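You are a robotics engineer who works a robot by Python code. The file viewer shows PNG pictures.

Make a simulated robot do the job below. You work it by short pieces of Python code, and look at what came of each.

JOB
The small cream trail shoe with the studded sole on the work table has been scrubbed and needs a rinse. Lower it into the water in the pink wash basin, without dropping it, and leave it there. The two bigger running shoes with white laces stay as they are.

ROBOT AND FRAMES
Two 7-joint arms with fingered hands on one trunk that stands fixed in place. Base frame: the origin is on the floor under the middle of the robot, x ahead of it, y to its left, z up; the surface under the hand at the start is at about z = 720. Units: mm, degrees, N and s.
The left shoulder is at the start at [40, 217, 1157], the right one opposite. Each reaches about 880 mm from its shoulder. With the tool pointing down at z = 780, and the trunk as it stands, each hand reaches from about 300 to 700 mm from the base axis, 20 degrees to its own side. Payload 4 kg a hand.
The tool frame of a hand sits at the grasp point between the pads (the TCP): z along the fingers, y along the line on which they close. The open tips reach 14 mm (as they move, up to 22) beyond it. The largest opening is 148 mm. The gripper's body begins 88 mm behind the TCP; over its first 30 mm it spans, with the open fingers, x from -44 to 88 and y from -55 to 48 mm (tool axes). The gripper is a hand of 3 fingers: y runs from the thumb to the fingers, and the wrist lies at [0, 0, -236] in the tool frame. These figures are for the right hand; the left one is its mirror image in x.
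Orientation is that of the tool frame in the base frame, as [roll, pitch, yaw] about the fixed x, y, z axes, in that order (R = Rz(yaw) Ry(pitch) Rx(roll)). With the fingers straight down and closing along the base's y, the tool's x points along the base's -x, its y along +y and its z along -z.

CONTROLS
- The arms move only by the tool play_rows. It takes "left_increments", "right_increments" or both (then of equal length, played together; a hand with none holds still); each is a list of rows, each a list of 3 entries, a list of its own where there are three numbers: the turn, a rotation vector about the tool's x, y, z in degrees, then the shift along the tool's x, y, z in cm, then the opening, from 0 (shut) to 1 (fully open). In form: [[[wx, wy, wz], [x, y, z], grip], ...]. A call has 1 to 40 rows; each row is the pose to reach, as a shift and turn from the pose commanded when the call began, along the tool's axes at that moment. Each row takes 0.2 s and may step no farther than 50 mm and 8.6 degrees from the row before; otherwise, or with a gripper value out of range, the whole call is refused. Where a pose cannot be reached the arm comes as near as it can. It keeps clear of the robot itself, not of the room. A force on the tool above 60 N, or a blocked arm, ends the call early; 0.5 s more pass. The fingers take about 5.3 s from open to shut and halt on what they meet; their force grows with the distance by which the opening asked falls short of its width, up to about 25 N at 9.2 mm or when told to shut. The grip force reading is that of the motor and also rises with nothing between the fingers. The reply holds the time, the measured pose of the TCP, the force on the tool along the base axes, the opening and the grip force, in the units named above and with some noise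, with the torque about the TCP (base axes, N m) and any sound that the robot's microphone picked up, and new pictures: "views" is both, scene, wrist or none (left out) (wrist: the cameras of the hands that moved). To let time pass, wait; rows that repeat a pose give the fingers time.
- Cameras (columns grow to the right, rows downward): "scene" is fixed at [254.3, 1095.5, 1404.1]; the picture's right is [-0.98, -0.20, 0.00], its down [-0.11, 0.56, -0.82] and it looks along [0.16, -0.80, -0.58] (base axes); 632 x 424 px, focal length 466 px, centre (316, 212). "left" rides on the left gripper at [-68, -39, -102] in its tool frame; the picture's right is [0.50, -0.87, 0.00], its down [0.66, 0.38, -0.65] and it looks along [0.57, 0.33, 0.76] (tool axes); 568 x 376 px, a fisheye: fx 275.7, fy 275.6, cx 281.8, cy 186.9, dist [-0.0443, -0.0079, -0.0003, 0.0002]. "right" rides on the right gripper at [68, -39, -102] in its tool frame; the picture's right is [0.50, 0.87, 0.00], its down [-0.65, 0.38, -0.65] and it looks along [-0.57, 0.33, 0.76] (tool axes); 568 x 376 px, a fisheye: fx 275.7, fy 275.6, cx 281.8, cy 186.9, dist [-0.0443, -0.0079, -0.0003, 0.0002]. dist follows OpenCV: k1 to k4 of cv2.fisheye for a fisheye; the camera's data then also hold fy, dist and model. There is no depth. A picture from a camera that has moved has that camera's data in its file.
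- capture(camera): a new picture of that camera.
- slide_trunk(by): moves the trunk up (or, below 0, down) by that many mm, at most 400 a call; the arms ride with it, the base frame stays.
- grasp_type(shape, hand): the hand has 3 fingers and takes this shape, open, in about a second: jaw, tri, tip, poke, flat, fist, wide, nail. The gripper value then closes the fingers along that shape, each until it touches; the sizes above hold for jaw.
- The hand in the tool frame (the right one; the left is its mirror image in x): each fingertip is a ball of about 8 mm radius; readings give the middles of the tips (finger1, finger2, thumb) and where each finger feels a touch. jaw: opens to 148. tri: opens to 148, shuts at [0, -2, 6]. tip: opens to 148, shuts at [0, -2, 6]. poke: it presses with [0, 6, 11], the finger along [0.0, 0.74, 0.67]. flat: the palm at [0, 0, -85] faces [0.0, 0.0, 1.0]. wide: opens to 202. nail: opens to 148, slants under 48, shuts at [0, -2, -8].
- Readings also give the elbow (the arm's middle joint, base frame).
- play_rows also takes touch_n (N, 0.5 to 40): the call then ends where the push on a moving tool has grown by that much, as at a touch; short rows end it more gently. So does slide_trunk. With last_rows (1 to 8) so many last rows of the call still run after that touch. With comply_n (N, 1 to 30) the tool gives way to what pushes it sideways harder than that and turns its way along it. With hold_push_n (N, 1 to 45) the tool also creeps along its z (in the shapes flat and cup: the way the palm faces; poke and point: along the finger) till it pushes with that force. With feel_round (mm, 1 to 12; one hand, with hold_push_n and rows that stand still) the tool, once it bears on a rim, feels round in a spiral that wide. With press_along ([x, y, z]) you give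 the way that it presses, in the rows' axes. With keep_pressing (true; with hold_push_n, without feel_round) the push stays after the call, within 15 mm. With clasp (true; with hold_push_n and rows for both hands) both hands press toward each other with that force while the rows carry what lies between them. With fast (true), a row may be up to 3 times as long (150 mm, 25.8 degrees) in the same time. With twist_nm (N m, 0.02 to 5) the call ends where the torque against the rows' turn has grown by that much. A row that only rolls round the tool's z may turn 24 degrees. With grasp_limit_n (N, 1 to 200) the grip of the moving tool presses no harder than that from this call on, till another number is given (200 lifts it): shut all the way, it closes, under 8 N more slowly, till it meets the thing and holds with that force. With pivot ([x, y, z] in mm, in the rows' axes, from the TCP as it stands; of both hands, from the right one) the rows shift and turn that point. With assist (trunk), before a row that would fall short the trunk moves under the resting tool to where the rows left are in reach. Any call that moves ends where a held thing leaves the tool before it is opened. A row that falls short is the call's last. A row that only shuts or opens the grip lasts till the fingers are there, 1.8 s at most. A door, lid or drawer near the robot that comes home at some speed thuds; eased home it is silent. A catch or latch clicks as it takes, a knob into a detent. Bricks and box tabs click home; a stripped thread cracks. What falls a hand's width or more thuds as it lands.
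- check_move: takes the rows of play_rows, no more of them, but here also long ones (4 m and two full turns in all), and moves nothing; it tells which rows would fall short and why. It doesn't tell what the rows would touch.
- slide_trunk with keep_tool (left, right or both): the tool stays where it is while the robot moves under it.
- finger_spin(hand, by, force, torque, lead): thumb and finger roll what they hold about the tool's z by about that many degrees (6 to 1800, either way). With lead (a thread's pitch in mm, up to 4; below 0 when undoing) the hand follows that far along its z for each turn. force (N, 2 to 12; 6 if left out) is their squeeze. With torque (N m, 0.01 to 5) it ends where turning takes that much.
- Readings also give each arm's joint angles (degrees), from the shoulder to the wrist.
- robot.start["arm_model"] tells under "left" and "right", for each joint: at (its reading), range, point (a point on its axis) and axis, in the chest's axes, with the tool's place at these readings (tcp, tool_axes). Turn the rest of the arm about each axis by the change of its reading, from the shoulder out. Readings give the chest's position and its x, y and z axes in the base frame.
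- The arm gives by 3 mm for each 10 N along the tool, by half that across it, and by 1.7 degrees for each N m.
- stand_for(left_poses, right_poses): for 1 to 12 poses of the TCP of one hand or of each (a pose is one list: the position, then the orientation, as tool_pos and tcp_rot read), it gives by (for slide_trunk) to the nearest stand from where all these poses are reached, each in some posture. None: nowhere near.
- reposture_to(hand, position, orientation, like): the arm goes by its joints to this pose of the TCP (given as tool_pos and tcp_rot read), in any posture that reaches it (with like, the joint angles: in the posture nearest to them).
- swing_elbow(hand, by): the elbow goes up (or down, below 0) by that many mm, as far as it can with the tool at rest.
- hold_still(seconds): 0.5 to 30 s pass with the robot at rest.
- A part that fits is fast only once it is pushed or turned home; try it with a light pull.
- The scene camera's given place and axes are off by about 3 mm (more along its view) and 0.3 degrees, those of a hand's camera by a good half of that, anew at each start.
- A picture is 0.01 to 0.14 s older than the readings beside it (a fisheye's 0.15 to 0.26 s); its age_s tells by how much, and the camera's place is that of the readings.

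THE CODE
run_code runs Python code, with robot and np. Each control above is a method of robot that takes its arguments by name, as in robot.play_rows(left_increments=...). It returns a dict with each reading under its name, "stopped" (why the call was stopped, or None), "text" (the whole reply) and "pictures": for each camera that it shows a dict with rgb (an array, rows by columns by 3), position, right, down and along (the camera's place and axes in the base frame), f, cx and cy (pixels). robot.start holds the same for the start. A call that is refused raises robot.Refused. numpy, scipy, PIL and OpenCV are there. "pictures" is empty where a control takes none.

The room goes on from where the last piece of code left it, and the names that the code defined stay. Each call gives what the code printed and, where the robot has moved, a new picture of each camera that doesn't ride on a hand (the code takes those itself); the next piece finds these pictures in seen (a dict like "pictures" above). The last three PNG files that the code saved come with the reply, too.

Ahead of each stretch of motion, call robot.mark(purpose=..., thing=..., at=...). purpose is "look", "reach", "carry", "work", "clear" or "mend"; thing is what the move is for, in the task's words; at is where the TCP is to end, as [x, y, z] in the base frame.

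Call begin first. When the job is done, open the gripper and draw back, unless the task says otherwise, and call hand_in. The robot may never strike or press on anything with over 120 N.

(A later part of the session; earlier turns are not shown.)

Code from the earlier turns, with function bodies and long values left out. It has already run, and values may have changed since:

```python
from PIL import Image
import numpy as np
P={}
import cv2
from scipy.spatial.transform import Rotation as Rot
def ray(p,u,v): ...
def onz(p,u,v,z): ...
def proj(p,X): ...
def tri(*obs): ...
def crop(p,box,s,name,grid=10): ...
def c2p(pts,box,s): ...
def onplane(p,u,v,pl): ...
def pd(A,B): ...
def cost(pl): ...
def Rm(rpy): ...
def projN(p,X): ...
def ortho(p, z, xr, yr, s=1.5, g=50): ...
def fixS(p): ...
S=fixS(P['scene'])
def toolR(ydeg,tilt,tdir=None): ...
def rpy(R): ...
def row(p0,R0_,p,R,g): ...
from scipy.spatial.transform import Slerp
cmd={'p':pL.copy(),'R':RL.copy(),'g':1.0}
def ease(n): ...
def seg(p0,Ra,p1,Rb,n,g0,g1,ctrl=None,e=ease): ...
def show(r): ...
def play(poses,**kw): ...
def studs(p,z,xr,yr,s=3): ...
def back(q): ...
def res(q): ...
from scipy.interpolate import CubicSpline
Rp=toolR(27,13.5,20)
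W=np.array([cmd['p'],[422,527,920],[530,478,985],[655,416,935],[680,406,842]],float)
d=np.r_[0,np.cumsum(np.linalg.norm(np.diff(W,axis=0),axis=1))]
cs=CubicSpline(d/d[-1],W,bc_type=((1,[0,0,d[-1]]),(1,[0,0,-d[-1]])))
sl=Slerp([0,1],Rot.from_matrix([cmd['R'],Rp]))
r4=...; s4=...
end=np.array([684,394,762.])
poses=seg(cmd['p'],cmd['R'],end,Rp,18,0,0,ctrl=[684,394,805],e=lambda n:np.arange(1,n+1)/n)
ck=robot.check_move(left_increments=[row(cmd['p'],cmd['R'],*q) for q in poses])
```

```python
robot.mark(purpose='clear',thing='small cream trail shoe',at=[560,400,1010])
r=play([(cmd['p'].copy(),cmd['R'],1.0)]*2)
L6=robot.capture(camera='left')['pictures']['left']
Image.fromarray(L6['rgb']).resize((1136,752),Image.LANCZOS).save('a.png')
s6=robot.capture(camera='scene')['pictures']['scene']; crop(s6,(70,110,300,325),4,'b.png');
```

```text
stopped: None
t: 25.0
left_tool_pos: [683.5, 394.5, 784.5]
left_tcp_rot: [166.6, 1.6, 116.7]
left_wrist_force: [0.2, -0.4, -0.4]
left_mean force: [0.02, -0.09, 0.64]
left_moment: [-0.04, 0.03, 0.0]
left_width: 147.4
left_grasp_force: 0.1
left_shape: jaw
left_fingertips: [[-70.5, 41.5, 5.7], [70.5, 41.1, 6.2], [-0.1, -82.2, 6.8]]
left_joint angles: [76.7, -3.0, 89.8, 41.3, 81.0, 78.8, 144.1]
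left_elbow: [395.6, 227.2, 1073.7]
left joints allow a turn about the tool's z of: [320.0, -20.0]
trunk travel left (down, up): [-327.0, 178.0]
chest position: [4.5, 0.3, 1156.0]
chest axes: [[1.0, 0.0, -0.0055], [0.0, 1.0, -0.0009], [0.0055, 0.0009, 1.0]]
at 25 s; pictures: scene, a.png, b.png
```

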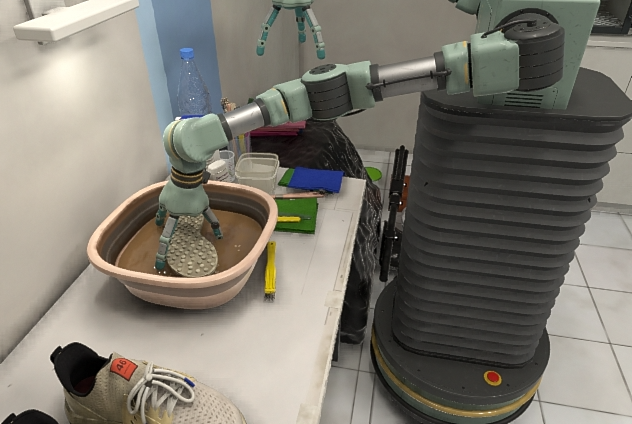

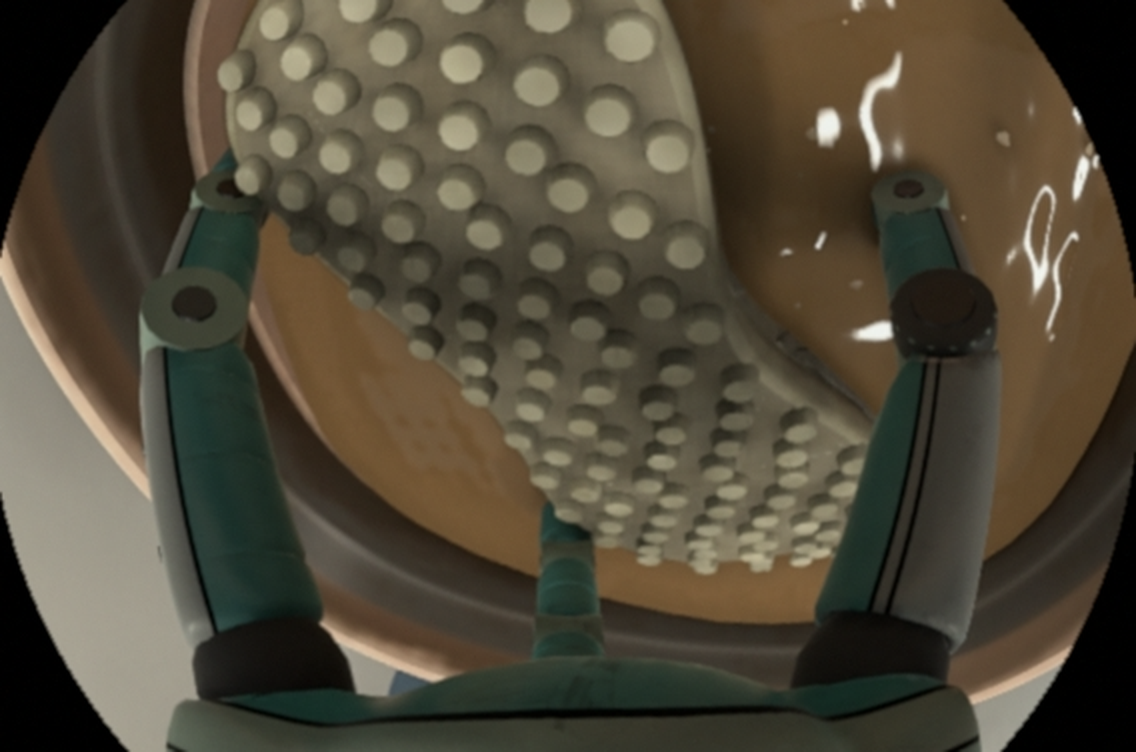

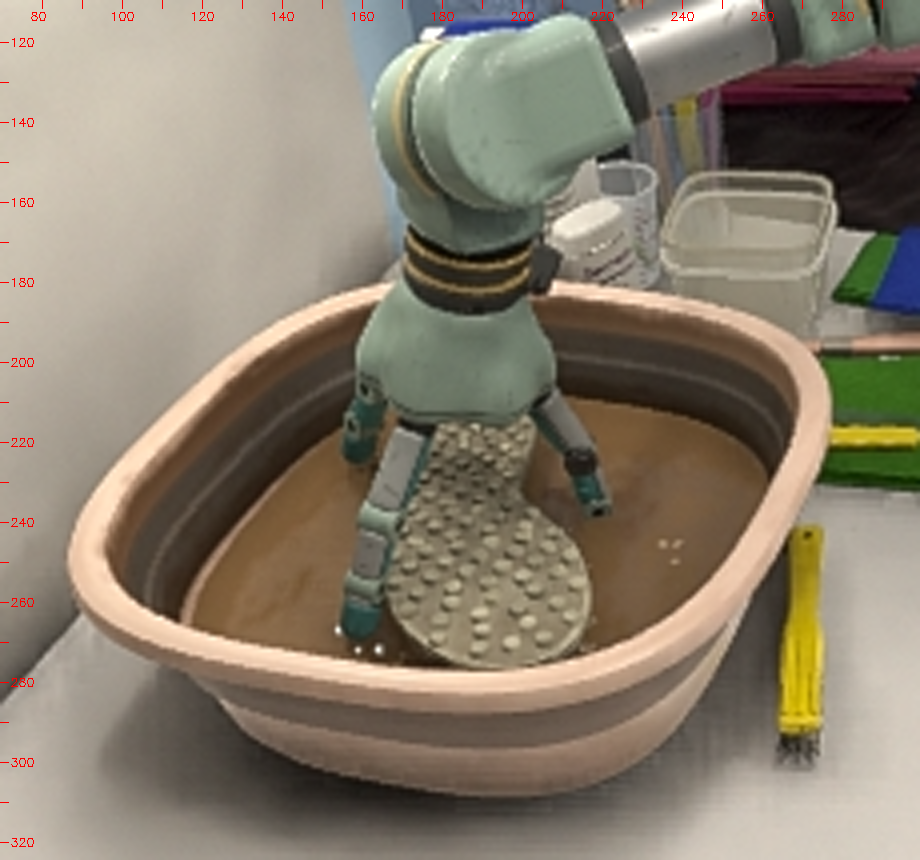

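```python
p0=cmd['p'].copy()
W=np.array([p0,p0+[4,1,45],p0+[0,1,100],[630,398,965],[530,405,1010]],float)
d=np.r_[0,np.cumsum(np.linalg.norm(np.diff(W,axis=0),axis=1))];cs=CubicSpline(d/d[-1],W,bc_type='natural')
poses=[(cs(s),cmd['R'],1.0) for s in ease(16)]
ck=robot.check_move(left_increments=[row(cmd['p'],cmd['R'],*q) for q in poses]);print(ck['text'])
if 'every row is in reach' in ck['text']:
    robot.mark(purpose='clear',thing='small cream trail shoe',at=[530,405,1010])
    r=play(poses)
    s7=robot.capture(camera='scene')['pictures']['scene']; crop(s7,(70,160,300,325),5,'a.png')
    r7=robot.capture(camera='right')['pictures']['right']; Image.fromarray(r7['rgb']).resize((1136,752),Image.LANCZOS).save('b.png')
    Image.fromarray(np.hstack([ortho(S,834,(400,900),(150,650),1.3),ortho(fixS(s7),834,(400,900),(150,650),1.3)])).save('c.png')
```

```text
every row is in reach
left fingertips at the last pose, as now bent (base frame): [[598.0, 361.0, 1014.0], [534.0, 487.0, 1010.0], [460.0, 369.0, 983.0]]
stopped: None
t: 29.8
left_tool_pos: [529.7, 404.7, 1007.9]
left_tcp_rot: [166.6, 1.6, 116.7]
left_wrist_force: [0.3, -0.7, 0.4]
left_moment: [-0.01, -0.01, -0.01]
left_width: 147.3
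left_grasp_force: 0.0
left_shape: jaw
left_fingertips: [[-70.5, 41.5, 5.7], [70.5, 41.1, 6.2], [-0.1, -82.2, 6.8]]
left_joint angles: [102.9, -20.0, 92.6, 98.1, 58.9, 99.6, 97.6]
left_elbow: [382.6, 121.3, 1233.0]
left joints allow a turn about the tool's z of: [310.0, -110.0]
trunk travel left (down, up): [-327.0, 178.0]
chest position: [5.8, 0.3, 1156.3]
chest axes: [[1.0, 0.0, -0.0052], [0.0, 1.0, -0.0006], [0.0052, 0.0005, 1.0]]
at 30 s; pictures: scene, a.png, b.png, c.png
```

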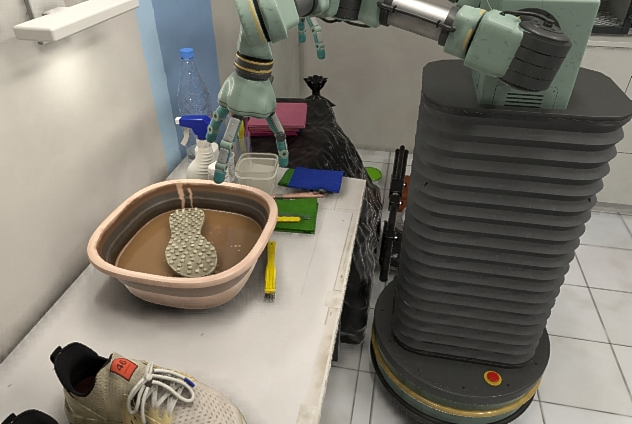

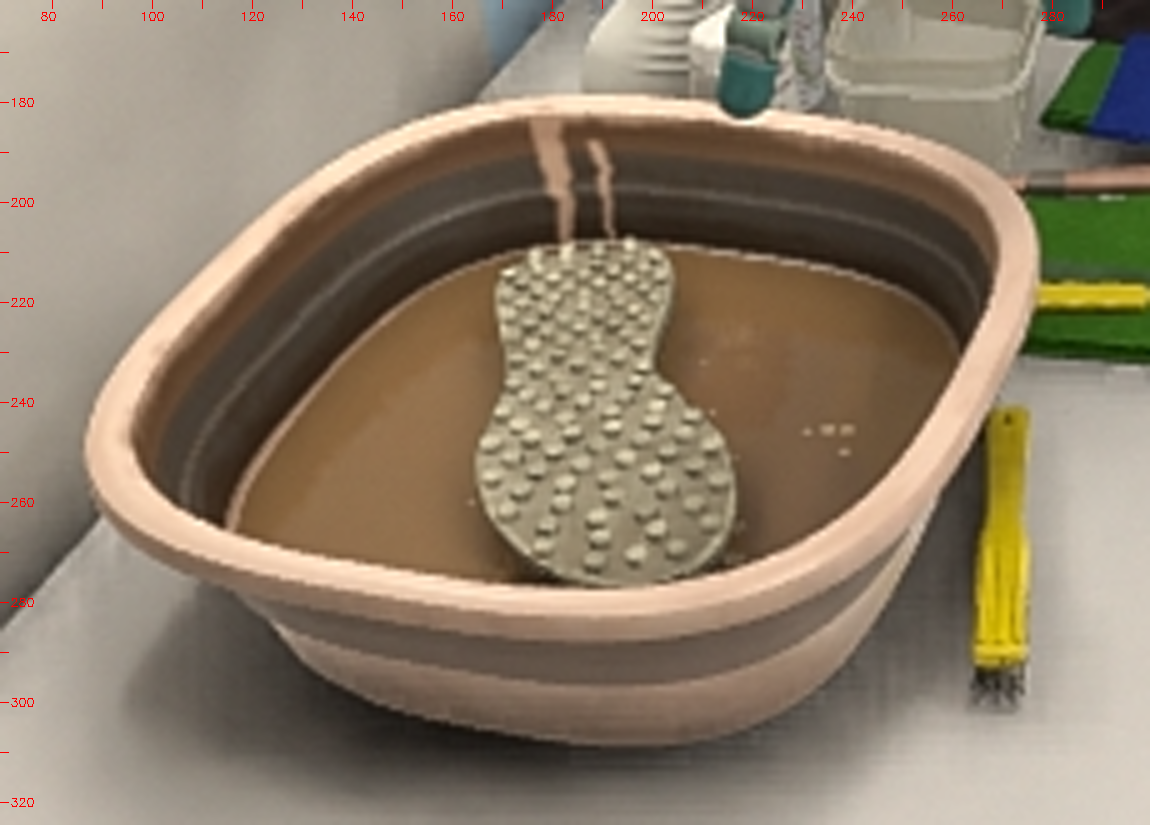

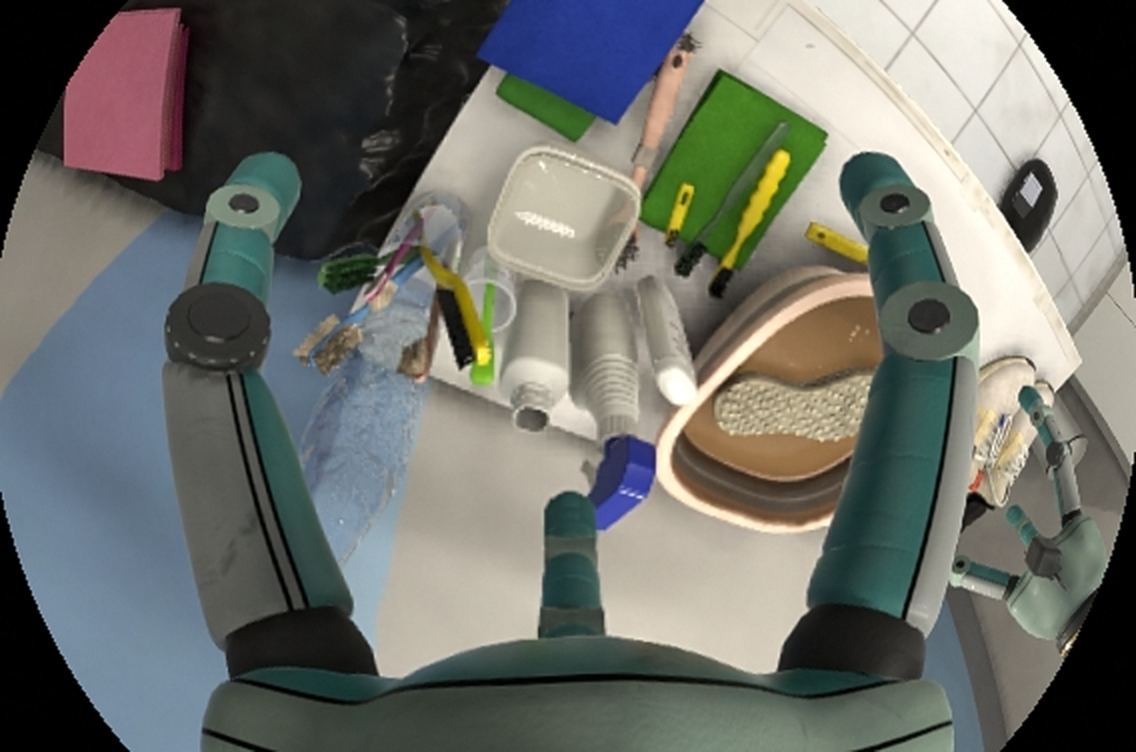

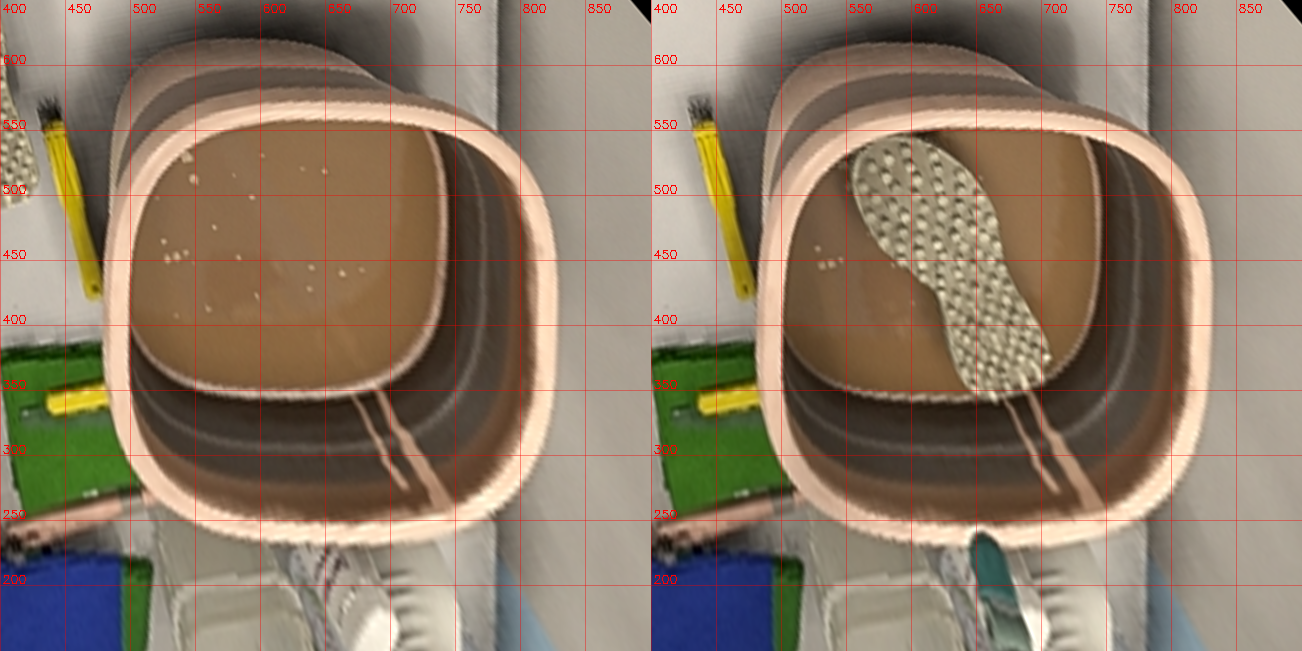

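```python
import time; time.sleep(1.0)
s8=robot.capture(camera='scene')['pictures']['scene']
Image.fromarray(np.hstack([P['scene']['rgb'],s8['rgb']])).save('a.png')
L8=robot.capture(camera='left')['pictures']['left'];Image.fromarray(L8['rgb']).resize((1136,752),Image.LANCZOS).save('b.png')
g=lambda p:p['rgb'][205:278,160:222].mean(-1).astype(np.float32)
print('shoe shift px',cv2.phaseCorrelate(g(s7),g(s8)))
```

```text
shoe shift px ((0.009373078590801498, 0.498303355242669), 0.9988337514797846)
at 30 s; pictures: a.png, b.png
```

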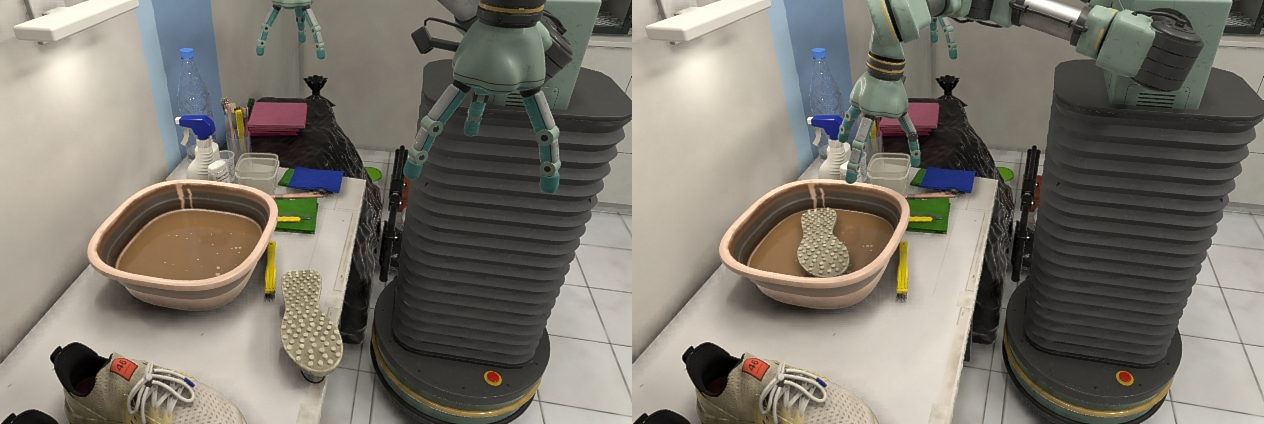

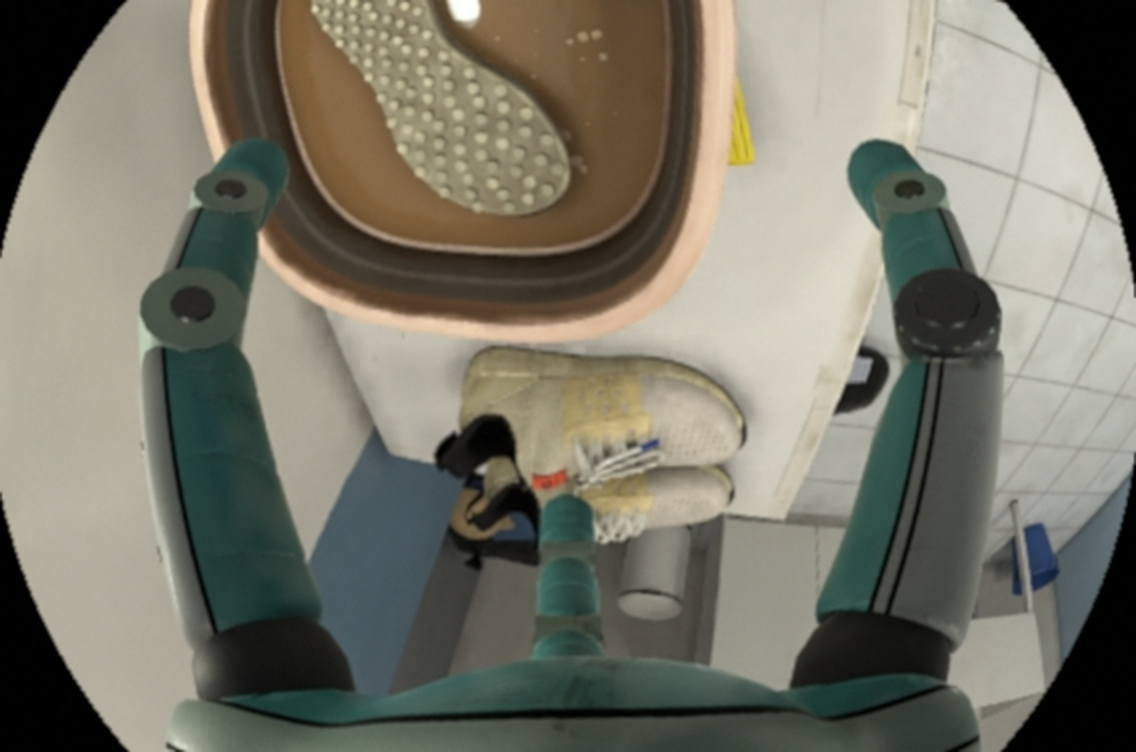

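Request:
hand_in()

```text
Handed in.
```

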